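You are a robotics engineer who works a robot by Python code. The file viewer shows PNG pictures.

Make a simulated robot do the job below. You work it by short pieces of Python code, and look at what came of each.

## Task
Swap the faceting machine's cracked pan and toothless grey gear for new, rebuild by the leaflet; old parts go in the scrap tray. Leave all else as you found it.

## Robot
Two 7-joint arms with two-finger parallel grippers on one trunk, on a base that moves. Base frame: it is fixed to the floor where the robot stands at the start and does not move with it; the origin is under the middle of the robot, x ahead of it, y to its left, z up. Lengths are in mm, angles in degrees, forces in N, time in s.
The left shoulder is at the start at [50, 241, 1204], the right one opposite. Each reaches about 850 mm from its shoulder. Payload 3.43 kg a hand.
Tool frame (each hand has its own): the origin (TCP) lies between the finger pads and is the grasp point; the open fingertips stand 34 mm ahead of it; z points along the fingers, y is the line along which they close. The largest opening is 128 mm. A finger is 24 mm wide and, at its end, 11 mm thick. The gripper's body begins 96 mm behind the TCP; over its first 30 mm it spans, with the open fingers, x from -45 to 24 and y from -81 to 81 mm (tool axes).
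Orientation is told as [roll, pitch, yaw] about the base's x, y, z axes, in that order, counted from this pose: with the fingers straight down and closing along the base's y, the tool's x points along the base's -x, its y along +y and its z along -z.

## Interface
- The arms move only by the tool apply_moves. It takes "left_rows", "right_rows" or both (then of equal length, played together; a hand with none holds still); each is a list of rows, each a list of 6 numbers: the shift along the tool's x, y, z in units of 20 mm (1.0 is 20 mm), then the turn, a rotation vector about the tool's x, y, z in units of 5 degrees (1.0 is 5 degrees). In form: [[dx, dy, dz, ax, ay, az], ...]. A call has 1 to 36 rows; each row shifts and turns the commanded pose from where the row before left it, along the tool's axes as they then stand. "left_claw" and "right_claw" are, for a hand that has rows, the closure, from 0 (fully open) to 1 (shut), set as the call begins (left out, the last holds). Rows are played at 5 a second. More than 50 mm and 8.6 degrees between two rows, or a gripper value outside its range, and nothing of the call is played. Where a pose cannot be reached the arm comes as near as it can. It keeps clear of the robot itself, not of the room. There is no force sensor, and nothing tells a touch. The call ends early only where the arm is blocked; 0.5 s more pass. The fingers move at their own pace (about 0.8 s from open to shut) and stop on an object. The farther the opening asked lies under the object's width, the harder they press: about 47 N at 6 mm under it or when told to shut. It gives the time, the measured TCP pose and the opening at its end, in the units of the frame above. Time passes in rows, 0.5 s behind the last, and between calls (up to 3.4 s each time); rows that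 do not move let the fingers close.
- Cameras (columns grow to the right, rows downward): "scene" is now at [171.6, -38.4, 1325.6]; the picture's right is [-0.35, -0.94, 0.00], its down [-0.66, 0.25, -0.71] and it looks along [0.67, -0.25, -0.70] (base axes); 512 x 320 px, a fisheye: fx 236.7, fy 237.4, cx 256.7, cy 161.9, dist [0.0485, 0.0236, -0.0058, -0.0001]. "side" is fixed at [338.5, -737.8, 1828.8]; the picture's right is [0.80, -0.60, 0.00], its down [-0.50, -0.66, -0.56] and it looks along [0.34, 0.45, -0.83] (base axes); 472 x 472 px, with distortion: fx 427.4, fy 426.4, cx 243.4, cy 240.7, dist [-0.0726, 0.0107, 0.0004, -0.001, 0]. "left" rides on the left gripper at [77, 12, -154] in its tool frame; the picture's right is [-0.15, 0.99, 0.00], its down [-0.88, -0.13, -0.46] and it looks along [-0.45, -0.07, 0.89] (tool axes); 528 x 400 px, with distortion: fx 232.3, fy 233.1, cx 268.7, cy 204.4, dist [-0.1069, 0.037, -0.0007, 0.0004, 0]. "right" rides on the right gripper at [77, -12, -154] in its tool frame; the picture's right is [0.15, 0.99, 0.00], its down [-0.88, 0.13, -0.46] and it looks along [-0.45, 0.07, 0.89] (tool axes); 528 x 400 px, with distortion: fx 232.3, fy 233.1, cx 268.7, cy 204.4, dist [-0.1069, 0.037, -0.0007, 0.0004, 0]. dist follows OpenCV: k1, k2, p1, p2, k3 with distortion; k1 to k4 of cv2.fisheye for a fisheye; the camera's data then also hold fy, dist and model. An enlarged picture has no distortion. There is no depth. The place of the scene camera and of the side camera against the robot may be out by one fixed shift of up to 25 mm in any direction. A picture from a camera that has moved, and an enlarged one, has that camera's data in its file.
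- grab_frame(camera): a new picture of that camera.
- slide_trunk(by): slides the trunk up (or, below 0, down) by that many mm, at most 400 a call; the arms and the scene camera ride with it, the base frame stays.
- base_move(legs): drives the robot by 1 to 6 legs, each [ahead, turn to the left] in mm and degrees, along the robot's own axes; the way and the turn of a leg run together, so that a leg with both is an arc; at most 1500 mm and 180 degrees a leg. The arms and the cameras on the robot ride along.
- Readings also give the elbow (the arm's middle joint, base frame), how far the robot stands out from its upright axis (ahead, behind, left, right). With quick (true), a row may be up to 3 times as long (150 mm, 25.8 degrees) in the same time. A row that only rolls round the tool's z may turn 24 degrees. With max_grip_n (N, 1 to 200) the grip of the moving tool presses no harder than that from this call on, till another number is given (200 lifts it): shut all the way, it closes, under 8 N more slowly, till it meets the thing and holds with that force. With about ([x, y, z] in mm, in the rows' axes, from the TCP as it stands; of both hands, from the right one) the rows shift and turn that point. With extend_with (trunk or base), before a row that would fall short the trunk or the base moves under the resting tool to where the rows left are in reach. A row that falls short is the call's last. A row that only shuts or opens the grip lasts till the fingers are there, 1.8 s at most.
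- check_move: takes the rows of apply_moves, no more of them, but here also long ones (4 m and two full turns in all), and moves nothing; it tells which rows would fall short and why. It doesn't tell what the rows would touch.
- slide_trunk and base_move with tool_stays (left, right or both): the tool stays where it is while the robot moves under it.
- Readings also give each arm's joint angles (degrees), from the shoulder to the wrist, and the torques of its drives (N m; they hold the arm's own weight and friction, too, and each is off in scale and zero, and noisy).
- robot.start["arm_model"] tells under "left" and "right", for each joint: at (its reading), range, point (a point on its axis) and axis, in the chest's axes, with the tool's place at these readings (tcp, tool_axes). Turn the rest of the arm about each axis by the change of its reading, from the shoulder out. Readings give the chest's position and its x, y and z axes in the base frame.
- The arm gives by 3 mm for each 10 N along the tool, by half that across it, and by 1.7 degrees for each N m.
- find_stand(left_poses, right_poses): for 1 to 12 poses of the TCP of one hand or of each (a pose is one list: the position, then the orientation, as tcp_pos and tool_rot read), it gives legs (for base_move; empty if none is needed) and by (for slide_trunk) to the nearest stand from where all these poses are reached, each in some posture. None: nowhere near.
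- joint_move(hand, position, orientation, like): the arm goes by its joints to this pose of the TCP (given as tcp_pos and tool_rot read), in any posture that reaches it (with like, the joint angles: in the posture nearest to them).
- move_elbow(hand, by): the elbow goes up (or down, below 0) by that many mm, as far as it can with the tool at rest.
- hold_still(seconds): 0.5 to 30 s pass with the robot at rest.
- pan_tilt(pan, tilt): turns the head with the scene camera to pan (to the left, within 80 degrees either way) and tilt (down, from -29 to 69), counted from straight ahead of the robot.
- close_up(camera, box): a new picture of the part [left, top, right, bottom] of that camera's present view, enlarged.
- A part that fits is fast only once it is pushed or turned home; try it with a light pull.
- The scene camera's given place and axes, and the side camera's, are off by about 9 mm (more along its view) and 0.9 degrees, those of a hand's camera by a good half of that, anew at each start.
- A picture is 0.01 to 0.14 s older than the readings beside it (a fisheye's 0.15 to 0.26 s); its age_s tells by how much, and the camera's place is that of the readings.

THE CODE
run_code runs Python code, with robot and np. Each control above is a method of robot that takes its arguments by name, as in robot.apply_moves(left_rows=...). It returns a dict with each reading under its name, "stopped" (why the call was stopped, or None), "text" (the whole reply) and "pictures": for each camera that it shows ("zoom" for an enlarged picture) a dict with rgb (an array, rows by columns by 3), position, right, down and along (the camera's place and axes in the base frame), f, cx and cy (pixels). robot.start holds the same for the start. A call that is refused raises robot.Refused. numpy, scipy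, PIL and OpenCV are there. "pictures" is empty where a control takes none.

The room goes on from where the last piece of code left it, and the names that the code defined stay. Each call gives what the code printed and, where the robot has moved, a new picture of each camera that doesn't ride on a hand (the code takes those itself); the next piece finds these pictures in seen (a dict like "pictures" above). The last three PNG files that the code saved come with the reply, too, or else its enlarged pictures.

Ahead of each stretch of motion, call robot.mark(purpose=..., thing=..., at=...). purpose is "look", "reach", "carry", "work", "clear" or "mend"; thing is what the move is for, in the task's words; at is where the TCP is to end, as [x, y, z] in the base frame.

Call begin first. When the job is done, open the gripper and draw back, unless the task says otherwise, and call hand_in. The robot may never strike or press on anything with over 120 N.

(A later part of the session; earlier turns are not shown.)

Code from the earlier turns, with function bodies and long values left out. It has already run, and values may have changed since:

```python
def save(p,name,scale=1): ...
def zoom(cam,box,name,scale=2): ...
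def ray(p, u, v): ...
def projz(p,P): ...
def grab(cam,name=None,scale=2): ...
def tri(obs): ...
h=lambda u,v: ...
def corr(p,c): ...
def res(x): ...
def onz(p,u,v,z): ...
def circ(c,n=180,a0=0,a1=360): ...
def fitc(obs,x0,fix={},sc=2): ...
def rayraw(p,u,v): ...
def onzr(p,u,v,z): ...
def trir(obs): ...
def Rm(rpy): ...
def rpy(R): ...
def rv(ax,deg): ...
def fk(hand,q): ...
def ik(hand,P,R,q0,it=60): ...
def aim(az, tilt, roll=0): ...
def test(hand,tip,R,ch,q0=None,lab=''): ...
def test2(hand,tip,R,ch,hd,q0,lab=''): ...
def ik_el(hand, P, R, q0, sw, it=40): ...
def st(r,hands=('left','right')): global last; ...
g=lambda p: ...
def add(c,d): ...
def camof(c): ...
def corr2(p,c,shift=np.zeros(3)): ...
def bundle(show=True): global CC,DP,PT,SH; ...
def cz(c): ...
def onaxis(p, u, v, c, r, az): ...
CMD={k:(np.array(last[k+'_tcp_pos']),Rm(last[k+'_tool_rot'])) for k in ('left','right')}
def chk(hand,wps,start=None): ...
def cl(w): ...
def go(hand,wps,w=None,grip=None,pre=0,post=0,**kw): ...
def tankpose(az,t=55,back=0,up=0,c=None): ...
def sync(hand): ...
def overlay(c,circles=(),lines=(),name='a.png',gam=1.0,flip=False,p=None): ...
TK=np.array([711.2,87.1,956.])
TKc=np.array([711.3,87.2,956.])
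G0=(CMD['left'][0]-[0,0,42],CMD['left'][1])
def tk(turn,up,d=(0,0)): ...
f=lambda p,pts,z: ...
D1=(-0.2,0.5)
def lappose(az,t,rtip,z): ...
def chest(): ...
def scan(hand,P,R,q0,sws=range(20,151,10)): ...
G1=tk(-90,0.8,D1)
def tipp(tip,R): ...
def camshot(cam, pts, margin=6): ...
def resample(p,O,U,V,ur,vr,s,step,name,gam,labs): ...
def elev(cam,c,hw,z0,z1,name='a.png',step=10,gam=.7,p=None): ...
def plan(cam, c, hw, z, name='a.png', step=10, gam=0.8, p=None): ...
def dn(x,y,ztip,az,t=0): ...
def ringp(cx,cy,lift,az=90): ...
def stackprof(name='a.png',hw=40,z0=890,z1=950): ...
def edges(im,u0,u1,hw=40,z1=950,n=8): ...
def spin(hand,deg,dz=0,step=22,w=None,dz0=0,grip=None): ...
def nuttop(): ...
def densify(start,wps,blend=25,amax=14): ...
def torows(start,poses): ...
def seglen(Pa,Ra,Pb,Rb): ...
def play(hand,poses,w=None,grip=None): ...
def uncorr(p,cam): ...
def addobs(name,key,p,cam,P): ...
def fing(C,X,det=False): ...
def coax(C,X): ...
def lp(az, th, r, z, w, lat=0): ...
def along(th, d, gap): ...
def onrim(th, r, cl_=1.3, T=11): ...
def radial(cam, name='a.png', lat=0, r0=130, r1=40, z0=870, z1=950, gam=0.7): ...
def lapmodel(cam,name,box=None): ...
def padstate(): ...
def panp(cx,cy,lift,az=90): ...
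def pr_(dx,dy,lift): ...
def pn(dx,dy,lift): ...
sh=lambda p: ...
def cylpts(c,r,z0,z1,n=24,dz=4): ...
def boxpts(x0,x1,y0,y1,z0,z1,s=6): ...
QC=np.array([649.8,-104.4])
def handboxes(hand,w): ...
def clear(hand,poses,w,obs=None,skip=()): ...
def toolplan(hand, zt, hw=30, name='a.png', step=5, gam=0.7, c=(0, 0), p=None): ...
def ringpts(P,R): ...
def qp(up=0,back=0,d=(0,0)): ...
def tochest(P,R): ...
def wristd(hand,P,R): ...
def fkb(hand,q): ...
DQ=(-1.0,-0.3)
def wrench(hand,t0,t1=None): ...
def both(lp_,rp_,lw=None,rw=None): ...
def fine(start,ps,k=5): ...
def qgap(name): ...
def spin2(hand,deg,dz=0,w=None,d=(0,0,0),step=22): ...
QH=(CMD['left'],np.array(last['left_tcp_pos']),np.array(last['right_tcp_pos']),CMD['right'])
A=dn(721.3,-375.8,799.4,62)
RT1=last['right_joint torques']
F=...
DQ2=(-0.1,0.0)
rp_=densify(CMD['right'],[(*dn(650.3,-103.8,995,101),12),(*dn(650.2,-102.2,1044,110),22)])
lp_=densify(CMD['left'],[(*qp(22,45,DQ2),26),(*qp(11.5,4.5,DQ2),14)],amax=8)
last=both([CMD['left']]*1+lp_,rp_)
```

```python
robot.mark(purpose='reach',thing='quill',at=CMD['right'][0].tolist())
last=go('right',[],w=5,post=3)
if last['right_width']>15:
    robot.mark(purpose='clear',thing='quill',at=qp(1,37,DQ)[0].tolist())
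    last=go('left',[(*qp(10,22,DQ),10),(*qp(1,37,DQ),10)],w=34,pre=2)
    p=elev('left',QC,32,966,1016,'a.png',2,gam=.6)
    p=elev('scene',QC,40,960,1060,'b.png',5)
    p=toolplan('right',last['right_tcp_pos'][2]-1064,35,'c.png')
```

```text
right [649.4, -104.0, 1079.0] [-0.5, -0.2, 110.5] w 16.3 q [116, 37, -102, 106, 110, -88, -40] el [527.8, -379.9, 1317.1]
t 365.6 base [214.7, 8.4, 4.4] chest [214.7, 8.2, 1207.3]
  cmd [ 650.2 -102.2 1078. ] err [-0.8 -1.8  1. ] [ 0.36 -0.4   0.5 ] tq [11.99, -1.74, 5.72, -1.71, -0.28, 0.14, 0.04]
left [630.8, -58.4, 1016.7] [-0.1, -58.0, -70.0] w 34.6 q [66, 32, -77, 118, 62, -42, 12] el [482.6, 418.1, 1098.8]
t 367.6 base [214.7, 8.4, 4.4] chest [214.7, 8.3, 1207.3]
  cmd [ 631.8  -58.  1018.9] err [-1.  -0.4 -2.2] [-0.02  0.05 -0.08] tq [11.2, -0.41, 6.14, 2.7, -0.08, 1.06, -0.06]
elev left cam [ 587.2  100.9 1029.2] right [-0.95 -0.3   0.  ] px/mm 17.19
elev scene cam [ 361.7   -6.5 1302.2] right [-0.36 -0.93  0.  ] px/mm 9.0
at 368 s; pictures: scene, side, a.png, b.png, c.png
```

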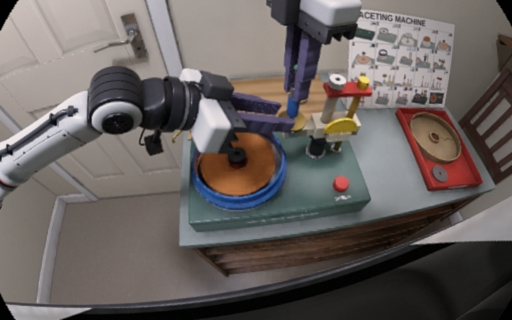

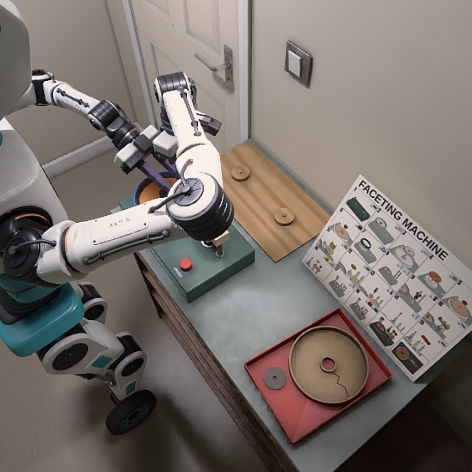

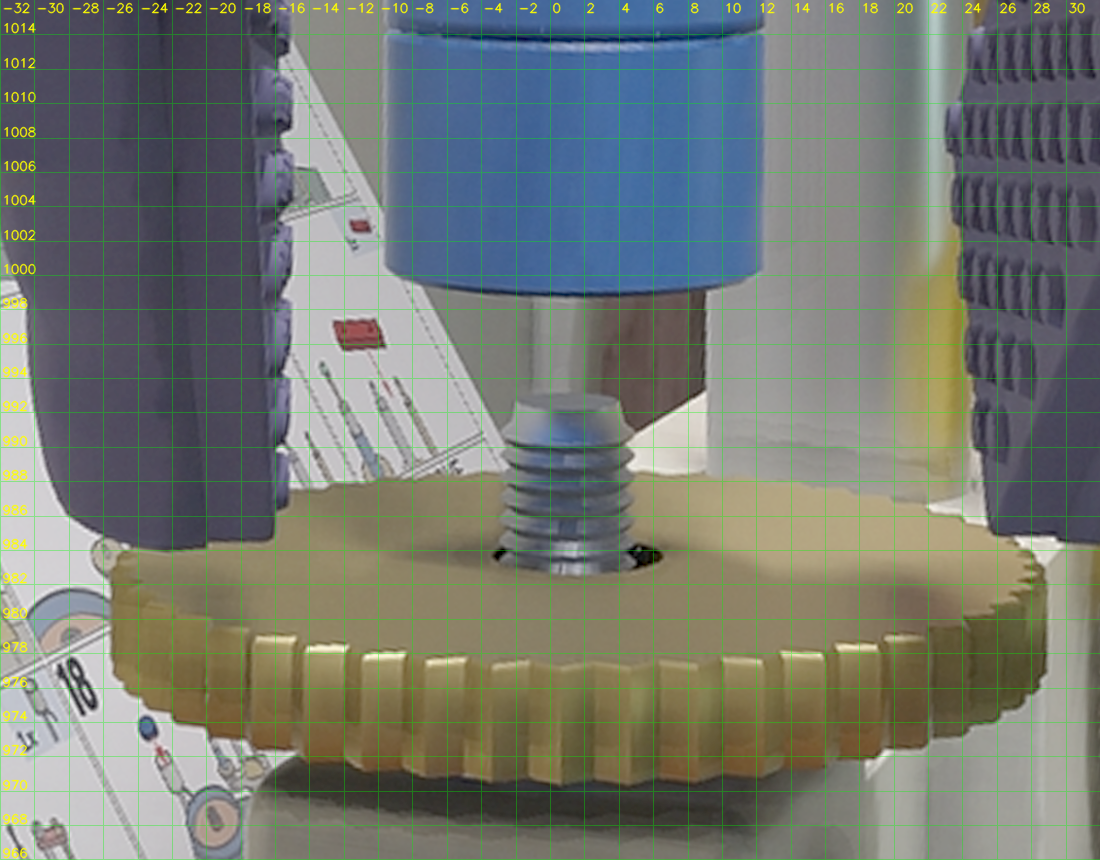

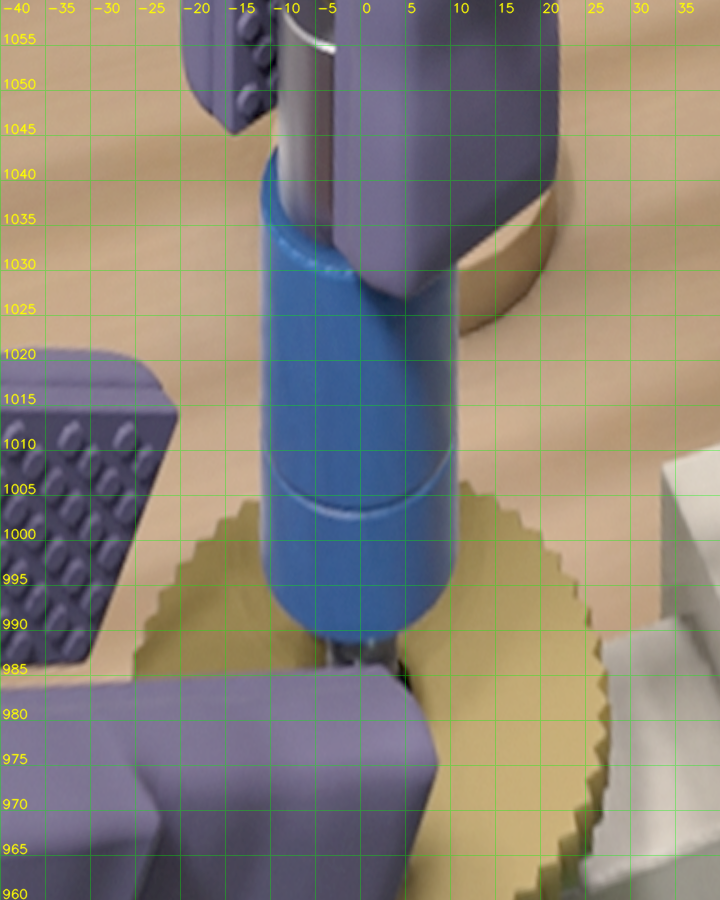

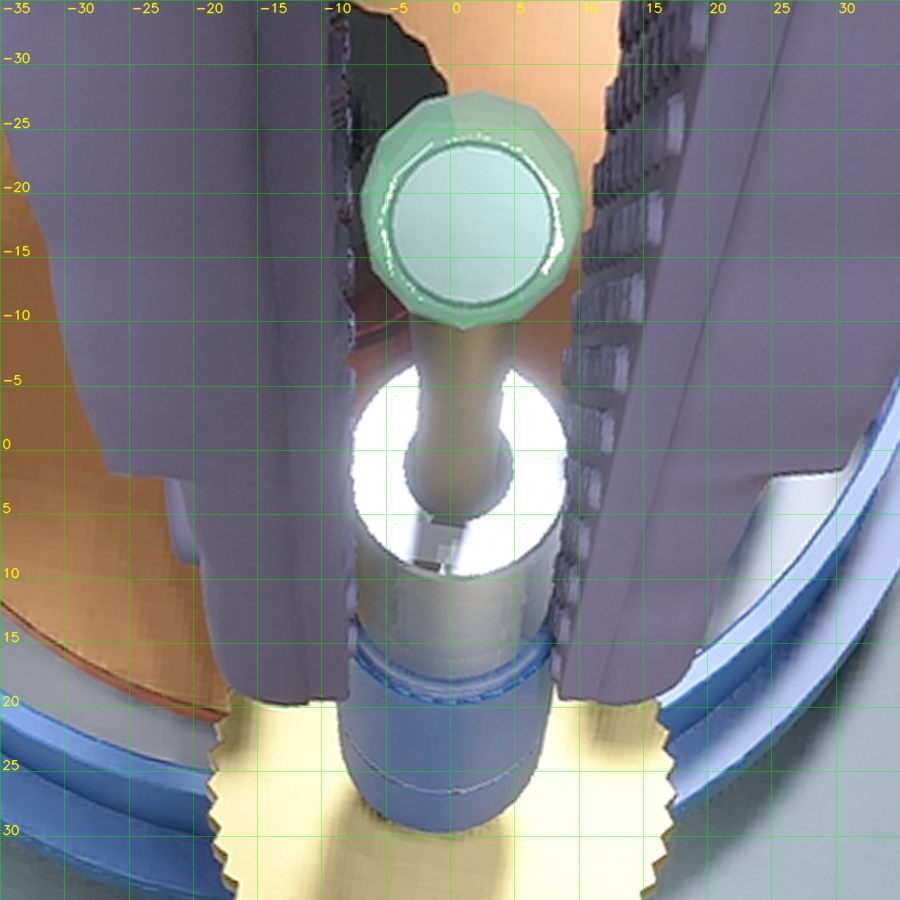

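```python
RT1=last['right_joint torques']
A=dn(650.5,-102.6,1031.8,110)
robot.mark(purpose='carry',thing='quill',at=A[0].tolist())
last=go('right',[(*A,3)])
F=wrench('right',RT1)
p=qgap('a.png')
if F[2]>-9:
    robot.mark(purpose='work',thing='quill',at=A[0].tolist())
    last=spin('right',124,0)
    p=qgap('b.png')
```

```text
right [648.8, -105.0, 1067.3] [-0.5, 0.0, 110.5] w 16.3 q [114, 37, -102, 106, 109, -87, -40] el [531.7, -382.7, 1309.2]
t 368.8 base [214.7, 8.4, 4.4] chest [214.8, 8.0, 1207.3]
  cmd [ 650.5 -102.6 1065.8] err [-1.7 -2.4  1.5] [ 0.17 -0.47  0.5 ] tq [10.9, -1.32, 5.67, -1.06, 0.3, 0.21, 0.03]
force on the thing [-1.   1.2 -1.9] | with moments [-0.67 -0.76 -1.96  0.53  0.13  0.07]
elev left cam [ 587.5  100.6 1029.3] right [-0.96 -0.3   0.  ] px/mm 17.19
right [649.1, -101.6, 1067.7] [-0.1, 0.0, -125.9] w 16.6 q [107, 38, -93, 106, 105, -94, -162] el [541.0, -381.8, 1280.2]
t 370.6 base [214.7, 8.4, 4.4] chest [213.4, 10.3, 1205.2]
  cmd z 1065.8 err [-1.4  1.   1.9] tq [10.88, -0.69, 5.05, -1.38, -0.71, -0.37, -0.12]
elev left cam [ 587.4  101.1 1029.5] right [-0.96 -0.3   0.  ] px/mm 17.19
at 371 s; pictures: scene, side, a.png, b.png
```

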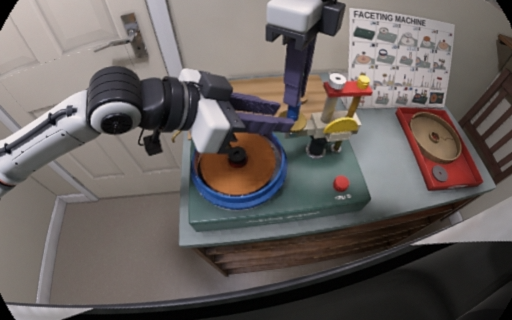

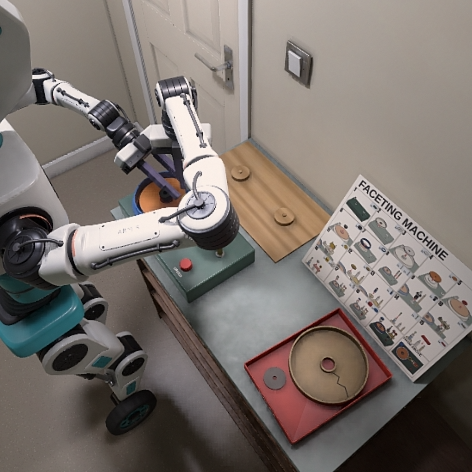

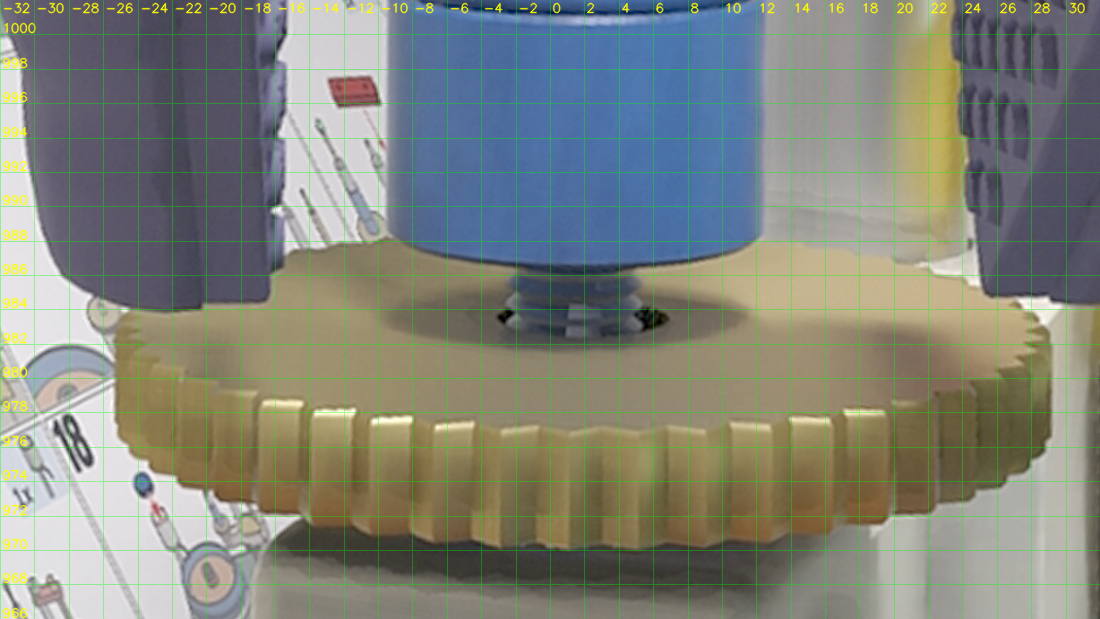

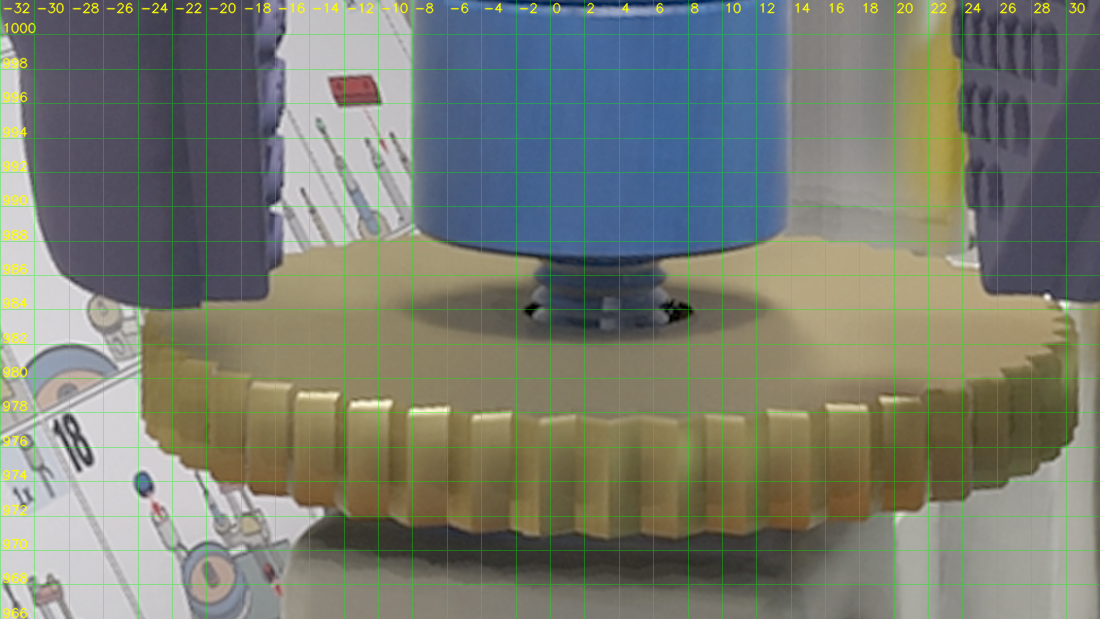

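```python
robot.mark(purpose='work',thing='quill',at=(CMD['right'][0]+[0,0,-1.15]).tolist())
last=spin('right',-328,-1.4)
p=qgap('a.png')
p=toolplan('right',last['right_tcp_pos'][2]-1050,35,'c.png')
```

```text
right [648.6, -103.6, 1066.7] [0.1, 0.0, -93.9] w 16.6 q [135, 28, -129, 106, 126, -70, 155] el [497.5, -346.1, 1396.9]
t 374.2 base [214.7, 8.4, 4.4] chest [213.4, 10.4, 1205.5]
  cmd z 1064.4 err [-1.9 -1.   2.3] tq [10.71, -0.98, 3.27, -2.47, -0.31, -0.38, 0.11]
elev left cam [ 587.3  101.1 1029.4] right [-0.96 -0.3   0.  ] px/mm 17.19
at 374 s; pictures: scene, side, a.png, c.png
```

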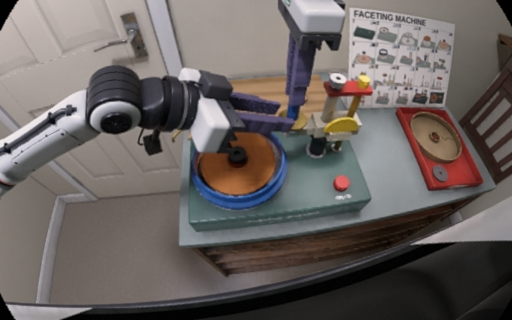

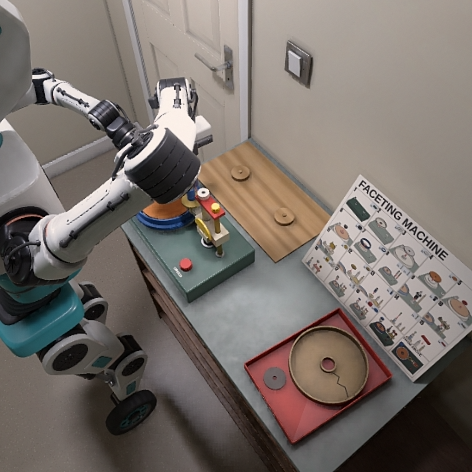

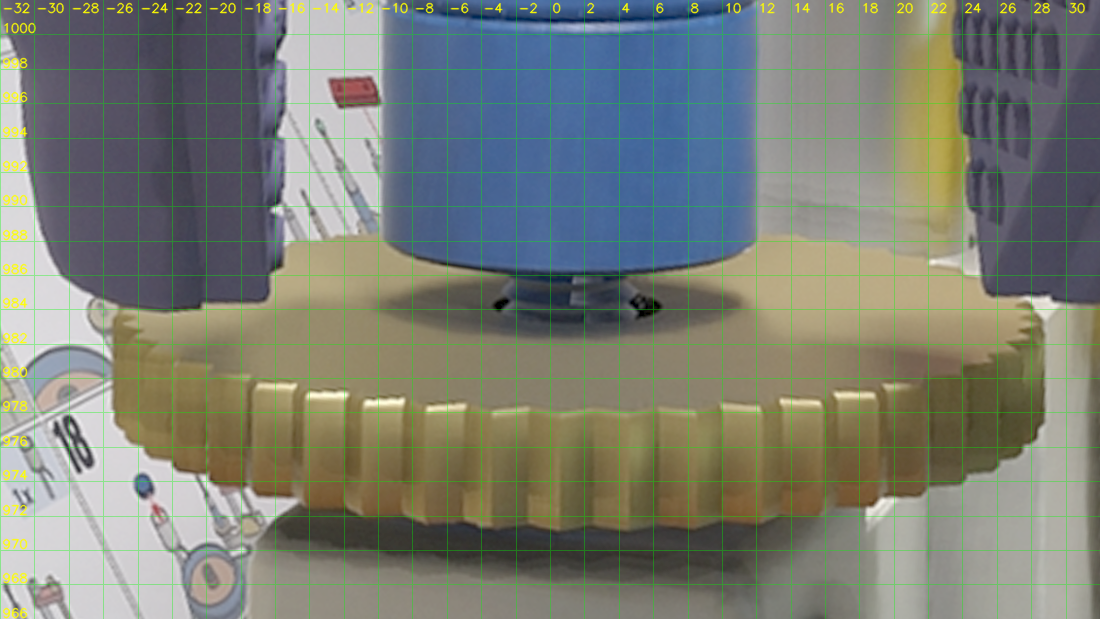

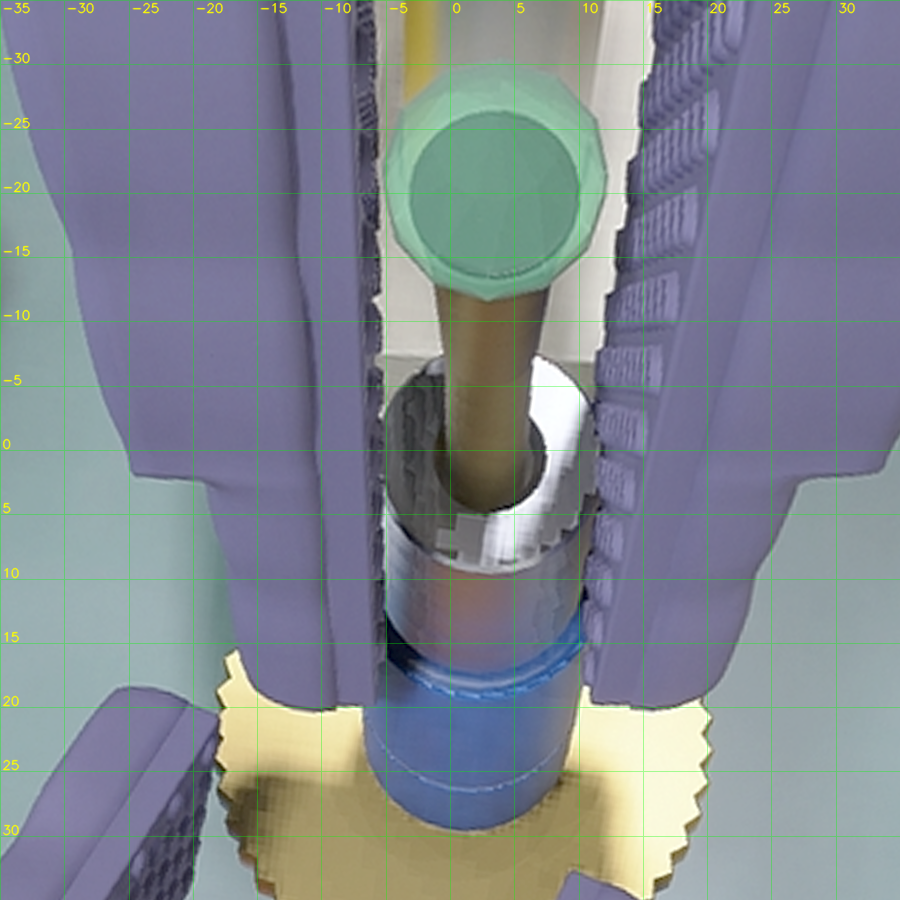

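```python
for k in range(2):
    robot.mark(purpose='work',thing='quill',at=(CMD['right'][0]+[0,0,-1.5]).tolist())
    last=spin2('right',328,0,w=28,d=(0,0.5,-0.5) if k==0 else (0,0,0))
    last=spin2('right',-328,-1.5,w=5)
    p=qgap('ab'[k]+'.png')
```

```text
right [649.9, -103.4, 1066.1] [0.0, 0.1, -125.6] w 27.9 q [107, 38, -93, 106, 105, -93, -162] el [542.1, -384.2, 1279.1]
t 378.2 base [214.7, 8.4, 4.4] chest [213.5, 8.3, 1205.8]
  cmd [ 650.5 -102.1 1063.9] err [-0.6 -1.3  2.2] tq [11.61, -1.33, 5.99, -1.27, -0.05, -0.04, -0.02] None
right [648.4, -103.1, 1064.2] [0.1, -0.1, -93.9] w 16.3 q [134, 29, -128, 106, 125, -70, 156] el [501.0, -348.1, 1391.1]
t 382.5 base [214.7, 8.4, 4.4] chest [213.3, 8.6, 1206.7]
  cmd [ 650.5 -102.1 1062.4] err [-2.1 -1.   1.8] tq [10.36, -1.71, 3.72, -1.77, 0.12, -0.01, 0.1] None
elev left cam [ 587.3  100.8 1029.6] right [-0.96 -0.3   0.  ] px/mm 17.19
right [648.7, -103.5, 1063.9] [0.1, 0.1, -125.8] w 28.4 q [107, 38, -93, 106, 105, -93, -162] el [542.2, -385.5, 1276.9]
t 386.9 base [214.7, 8.4, 4.4] chest [213.3, 8.9, 1204.4]
  cmd [ 650.5 -102.1 1062.4] err [-1.8 -1.4  1.5] tq [11.86, -1.15, 5.8, -0.66, -0.11, 0.04, -0.03] None
right [649.4, -104.4, 1064.1] [0.1, -0.1, -93.6] w 16.5 q [134, 29, -128, 106, 124, -70, 156] el [500.4, -348.2, 1391.4]
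t 391.2 base [214.7, 8.4, 4.4] chest [213.3, 7.8, 1205.1]
  cmd [ 650.5 -102.1 1060.9] err [-1.1 -2.3  3.2] tq [11.3, -1.39, 5.05, -2.62, 0.12, 0.12, -0.03] None
elev left cam [ 587.3  100.7 1029. ] right [-0.96 -0.3   0.  ] px/mm 17.19
at 391 s; pictures: scene, side, a.png, b.png
```

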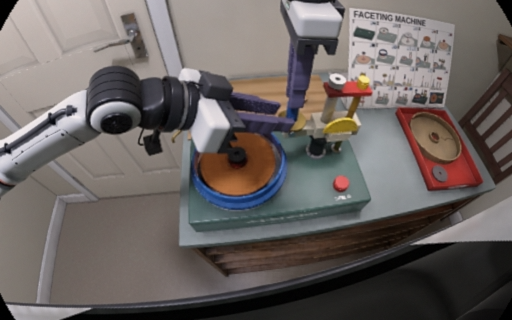

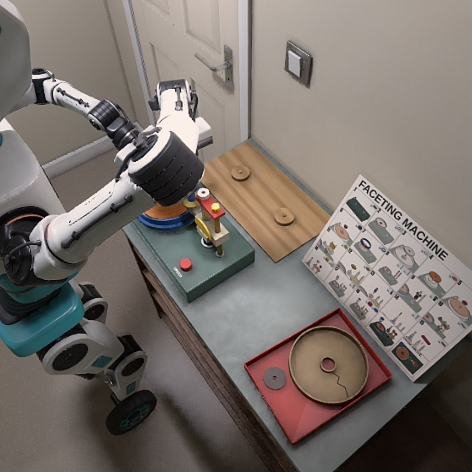

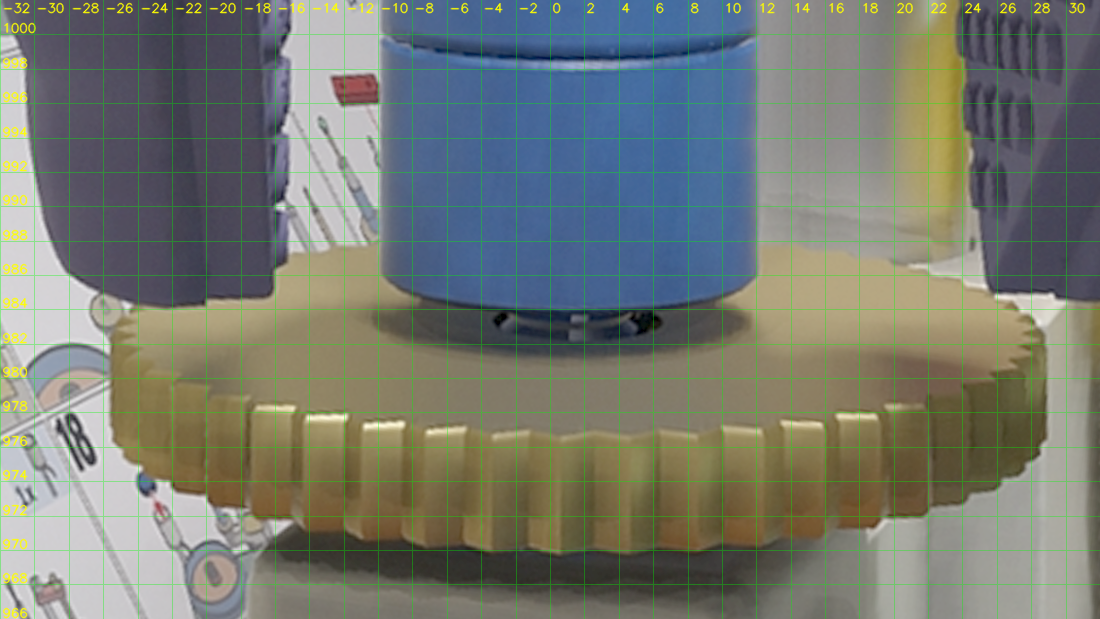

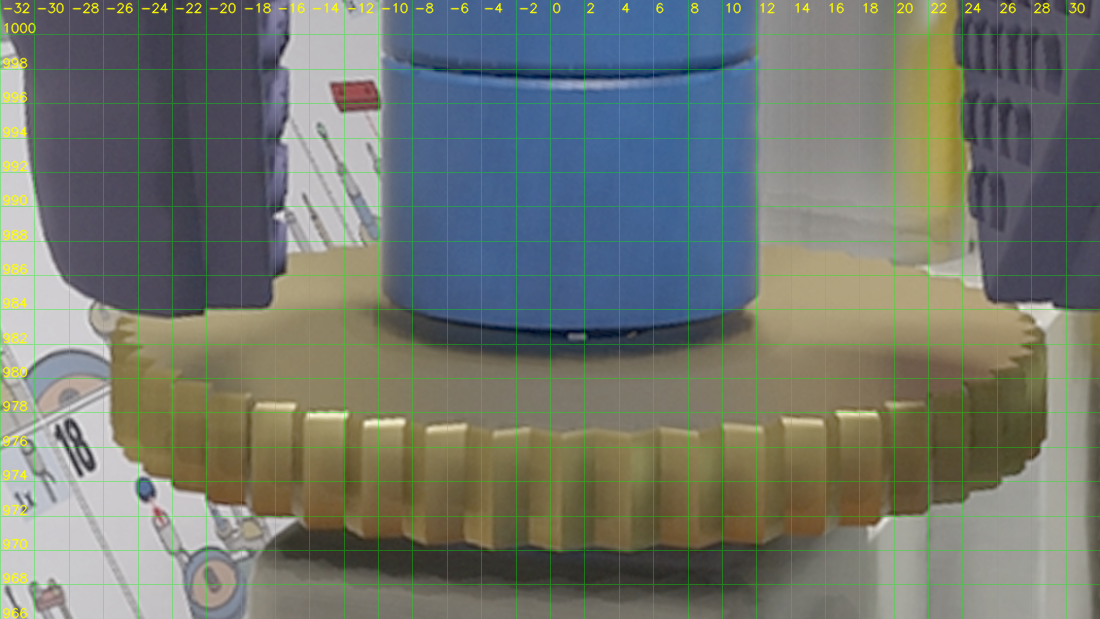

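```python
robot.mark(purpose='work',thing='quill',at=(CMD['right'][0]+[0,0,-1.1]).tolist())
last=spin2('right',328,0,w=28)
last=spin2('right',-328,-1.1,w=5)
p=qgap('a.png')
p=toolplan('right',last['right_tcp_pos'][2]-1046,35,'c.png')
```

```text
right [649.9, -104.1, 1063.6] [0.0, 0.0, -125.6] w 27.6 q [106, 38, -93, 106, 104, -93, -162] el [539.9, -386.5, 1275.9]
t 395.2 base [214.7, 8.4, 4.4] chest [213.4, 7.8, 1205.0]
  cmd [ 650.5 -102.1 1060.9] err [-0.6 -2.   2.7] tq [11.34, -0.62, 5.77, -0.35, -0.1, -0.04, 0.01] None
right [650.0, -103.6, 1062.0] [0.2, 0.0, -93.9] w 16.7 q [133, 30, -127, 106, 124, -71, 157] el [502.4, -351.1, 1387.8]
t 399.5 base [214.7, 8.4, 4.4] chest [213.4, 7.9, 1205.0]
  cmd [ 650.5 -102.1 1059.8] err [-0.5 -1.5  2.2] tq [11.73, -1.23, 4.3, -2.74, 0.07, -0.12, 0.12] None
elev left cam [ 587.4  100.9 1029.2] right [-0.96 -0.3   0.  ] px/mm 17.19
at 399 s; pictures: scene, side, a.png, c.png
```

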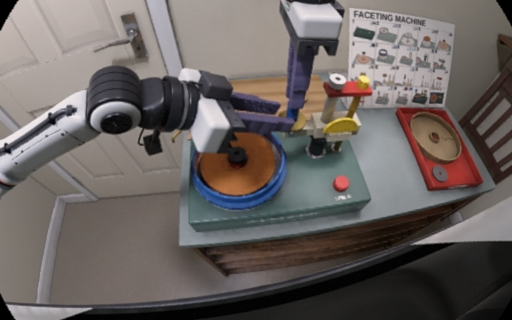

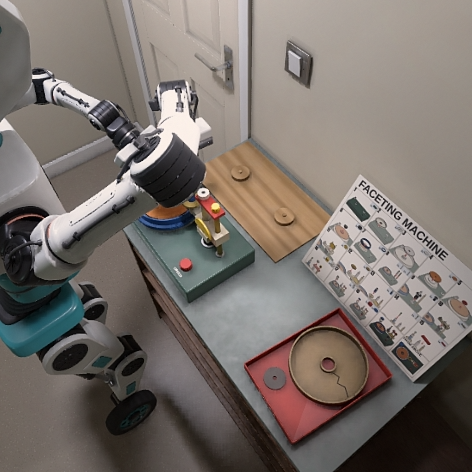

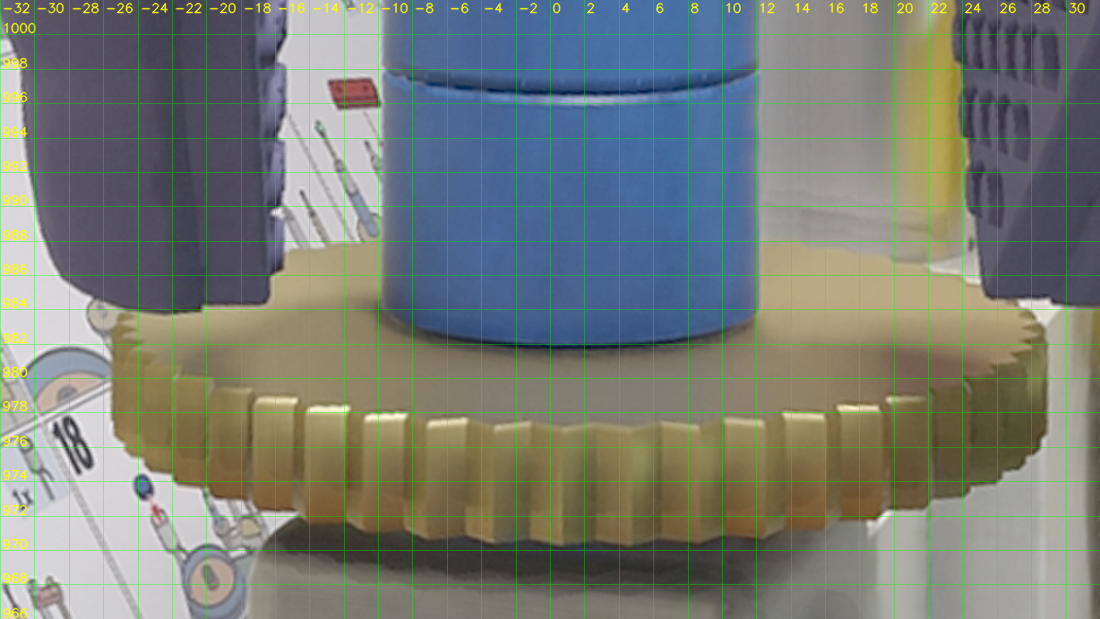

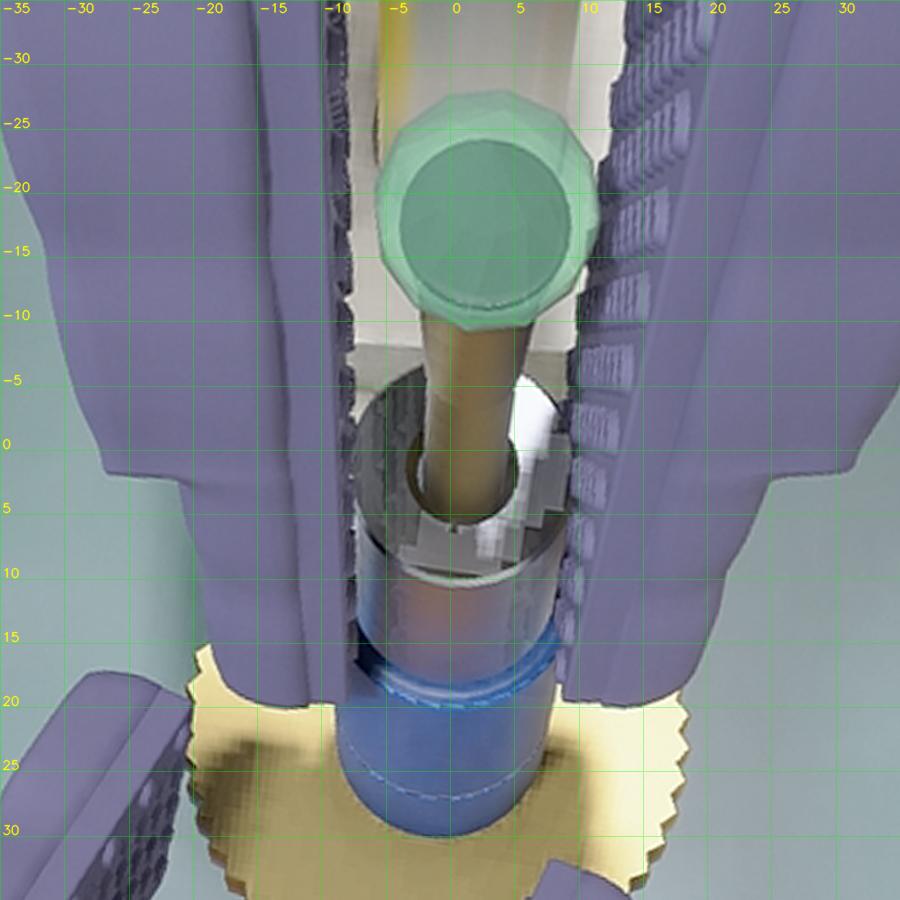

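```python
robot.mark(purpose='work',thing='quill',at=(CMD['right'][0]+[0,0,-0.4]).tolist())
last=spin2('right',305,0,w=28)
last=spin2('right',-100,-0.35,w=5)
p=toolplan('right',last['right_tcp_pos'][2]-1046,35,'a.png')
T7=last['right_joint torques'][6]
if T7<0.2:
    last=spin('right',-35,0,step=14)
    p=toolplan('right',last['right_tcp_pos'][2]-1046,35,'b.png')
p=qgap('c.png')
```

```text
right [650.0, -103.8, 1061.7] [0.1, 0.4, -148.3] w 27.9 q [107, 38, -94, 106, 104, -92, -139] el [542.0, -385.4, 1281.4]
t 403.6 base [214.7, 8.4, 4.4] chest [213.3, 7.8, 1204.7]
  cmd [ 650.5 -102.1 1059.8] err [-0.5 -1.7  1.9] tq [11.86, -0.7, 5.75, -0.66, -0.08, 0.09, 0.07] None
right [649.4, -104.3, 1061.0] [-0.1, 0.3, 111.4] w 16.7 q [114, 37, -102, 106, 108, -87, -40] el [534.7, -379.4, 1307.8]
t 405.8 base [214.7, 8.4, 4.4] chest [213.4, 7.7, 1204.7]
  cmd [ 650.5 -102.1 1059.4] err [-1.1 -2.2  1.5] tq [11.98, -1.52, 5.94, -0.95, 0.03, 0.27, 0.02] None
right [649.6, -104.2, 1060.9] [-0.2, -0.2, 76.3] w 16.7 q [116, 37, -105, 106, 110, -85, -6] el [530.6, -378.5, 1313.6]
t 406.9 base [214.7, 8.4, 4.4] chest [213.5, 7.9, 1205.4]
  cmd z 1059.4 err [-0.9 -2.1  1.5] tq [11.4, -1.0, 5.76, -1.34, 0.02, 0.08, 0.24]
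elev left cam [ 587.5  100.9 1029.2] right [-0.96 -0.3   0.  ] px/mm 17.19
at 407 s; pictures: scene, side, a.png, b.png, c.png
```

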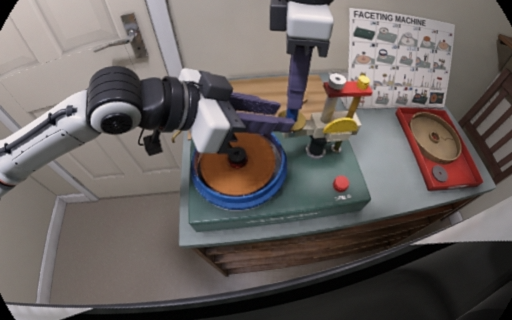

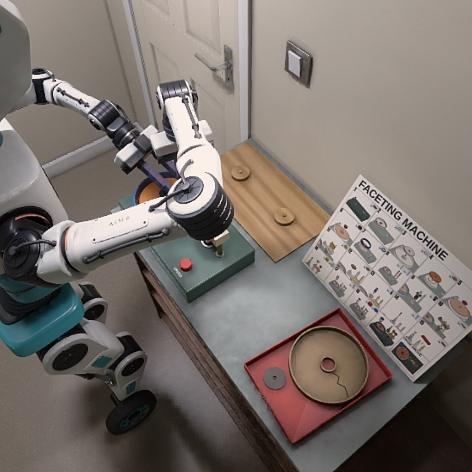

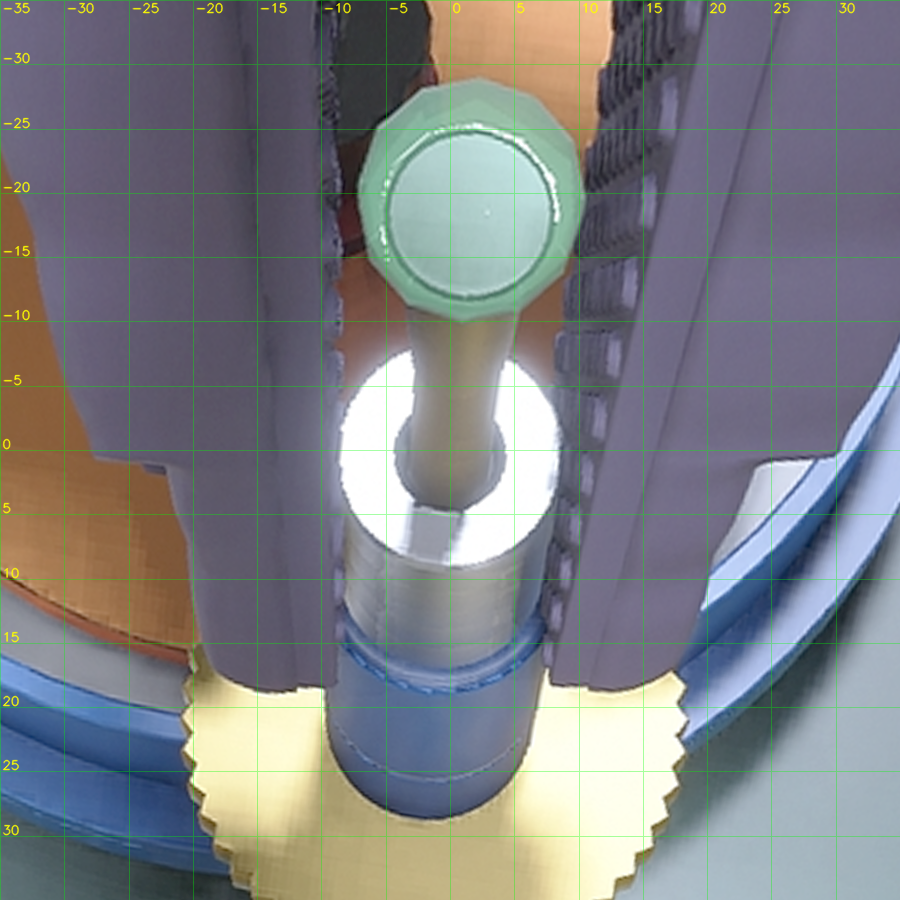

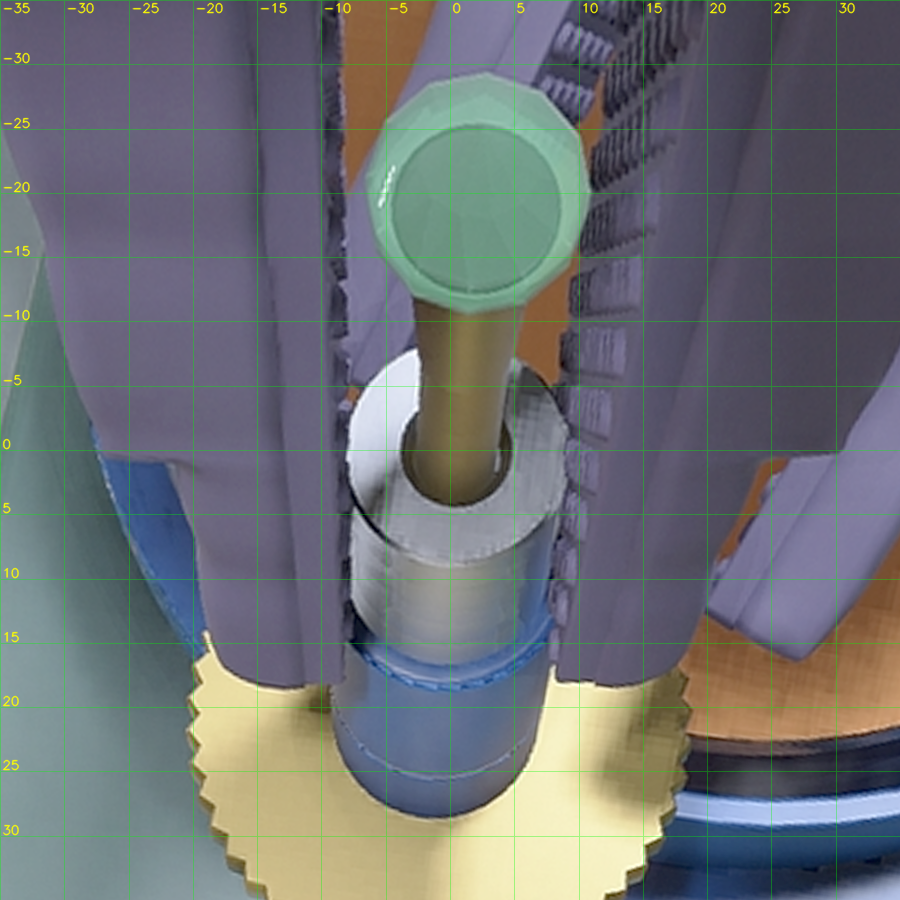

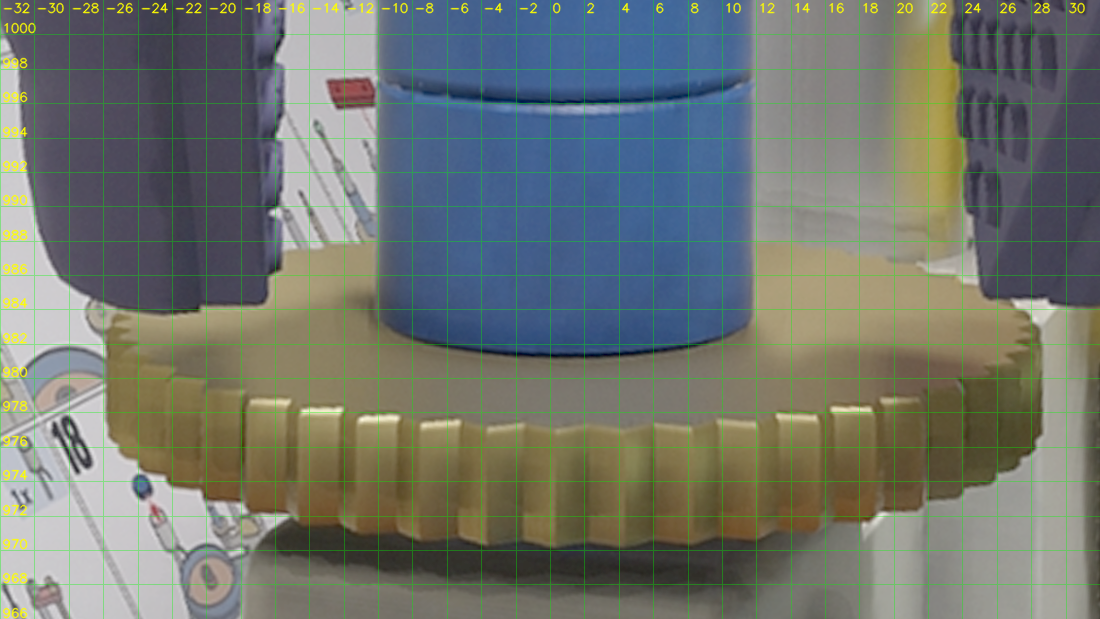

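```python
last=spin('right',-22,0,step=11)
p=toolplan('right',last['right_tcp_pos'][2]-1046,35,'a.png')
RT1=last['right_joint torques']
P,R=CMD['right']
robot.mark(purpose='work',thing='quill',at=(P+[0,0,3.5]).tolist())
last=go('right',[(P+[0,0,3.5],R,2.5)])
wrench('right',RT1)
p=qgap('c.png')
```

```text
right [649.9, -104.9, 1062.3] [0.0, -0.3, 54.6] w 16.2 q [118, 36, -108, 106, 111, -84, 15] el [526.4, -378.0, 1321.4]
t 407.8 base [214.7, 8.4, 4.4] chest [213.5, 7.8, 1204.9]
  cmd z 1059.4 err [-0.6 -2.8  2.8] tq [12.05, -1.65, 5.03, -1.46, 0.25, -0.04, 0.33]
right [649.1, -104.8, 1062.5] [0.2, -0.5, 54.5] w 16.2 q [118, 37, -108, 106, 111, -84, 15] el [526.2, -378.6, 1322.5]
t 408.5 base [214.7, 8.4, 4.4] chest [214.6, 8.6, 1206.4]
  cmd [ 650.5 -102.1 1063. ] err [-1.4 -2.7 -0.5] [ 0.52 -0.13  0.5 ] tq [14.31, -1.11, 7.93, -2.28, 0.29, 0.09, 0.06]
force on the thing [-0.   0.6  7.7] | with moments [ 0.45 -0.41  7.8   0.26  0.14  0.27]
elev left cam [ 590.1   99.8 1029. ] right [-0.96 -0.29  0.  ] px/mm 17.19
at 409 s; pictures: scene, side, a.png, c.png
```

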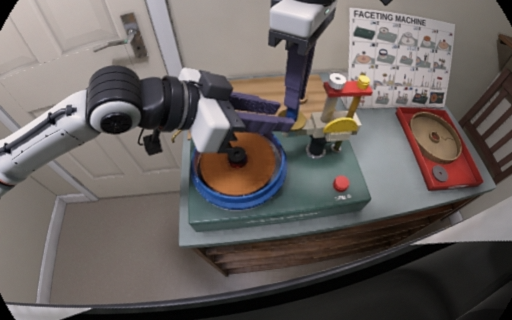

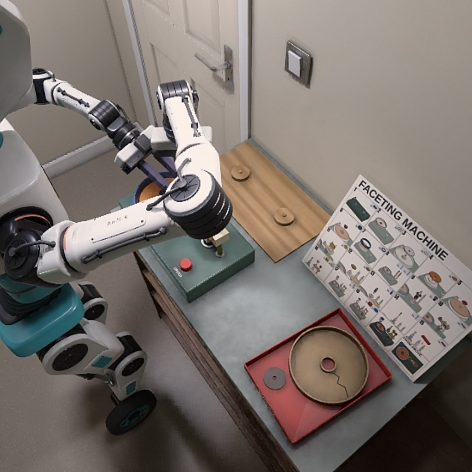

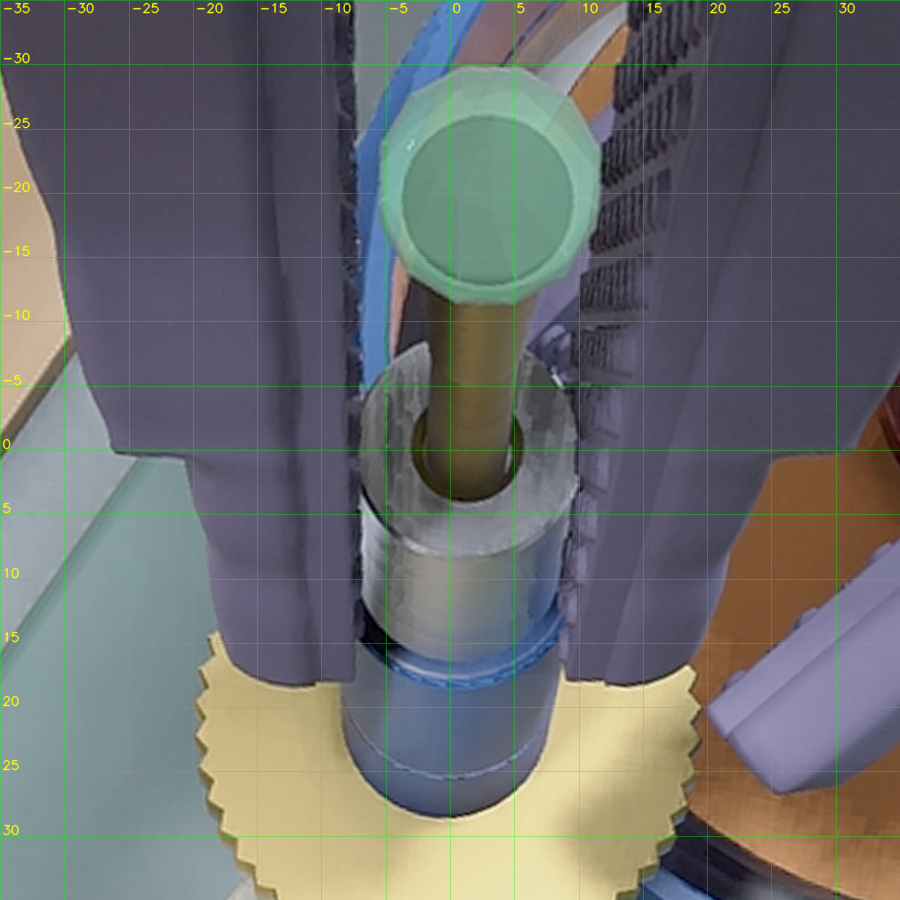

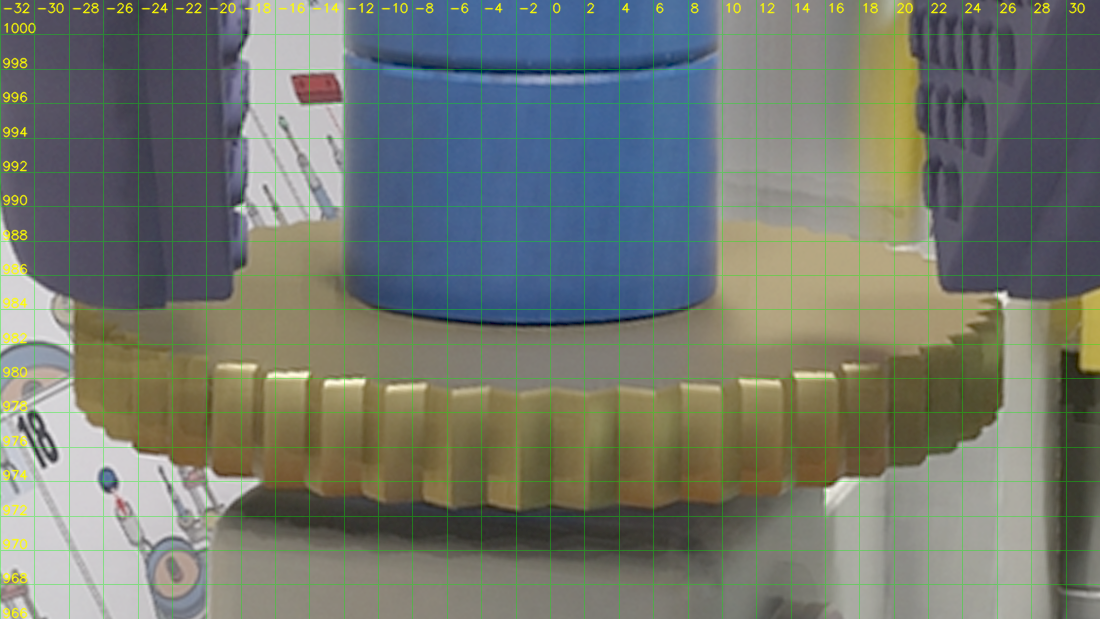

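```python
print('TKc',TKc,'TK',TK,'D1',D1,'G1',G1[0],'G0',G0[0])
Rw=[(*dn(650,-103,1106,62),22,12),(*dn(590,-150,1112,62),35),(*dn(520,-330,1040,60),42),(*dn(500,-420,960,58),42)]
ps=densify(dn(650.5,-102.1,1023,54),Rw);clear('right',fine(dn(650.5,-102.1,1023,54),ps),40)
def tback(pose,b,up=0): return pose[0]-b*pose[1][:,2]+[0,0,up],pose[1]
Lw=[(*qp(25,90,DQ),25),(np.array([640,120,1068.]),G1[1],40),(*tback(G1,75,8),30),(*tback(G1,25,0),18),(*G1,10)]
ps=densify(CMD['left'],Lw);print(len(ps));clear('left',fine(CMD['left'],ps),78,skip=('machine',))
sw=[(*tk(-90,42,D1),10)]+[(*tk(-a,42),25) for a in (75,60,45,30,15,0)]+[(*tk(0,0),10),(*tankpose(20,back=55),20)]
ps2=densify(G1,sw);print(len(ps2))
chk('left',ps[1::2]+[ps[-1]]+ps2[1::2]+[ps2[-1]])
p=elev('side',(711.5,87),90,860,1020,'a.png',10)
p=elev('scene',(711.5,87),90,860,1020,'b.png',10)
```

```text
TKc [711.3  87.2 956. ] TK [711.2  87.1 956. ] D1 (-0.2, 0.5) G1 [705.23633701 102.83452489 969.3186816 ] G0 [696.16547511  81.33633701 968.5186816 ]
clear {'quill': (8.3, 'f-', 2), 'mast': (19.5, 'F-', 0)} n 80
16
clear {'quill': (30.4, 'f+', 0), 'gear': (22.8, 'f+', 0), 'head': (33.9, 'f+', 0), 'tank': (11.7, 'f+', 68)} n 80
32
every row is in reach
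elev side cam [ 337.  -755.7 1823.5] right [ 0.91 -0.41  0.  ] px/mm 5.62
elev scene cam [ 362.2   -7.1 1300.6] right [ 0.24 -0.97  0.  ] px/mm 5.62
at 409 s; pictures: scene, side, a.png, b.png
```

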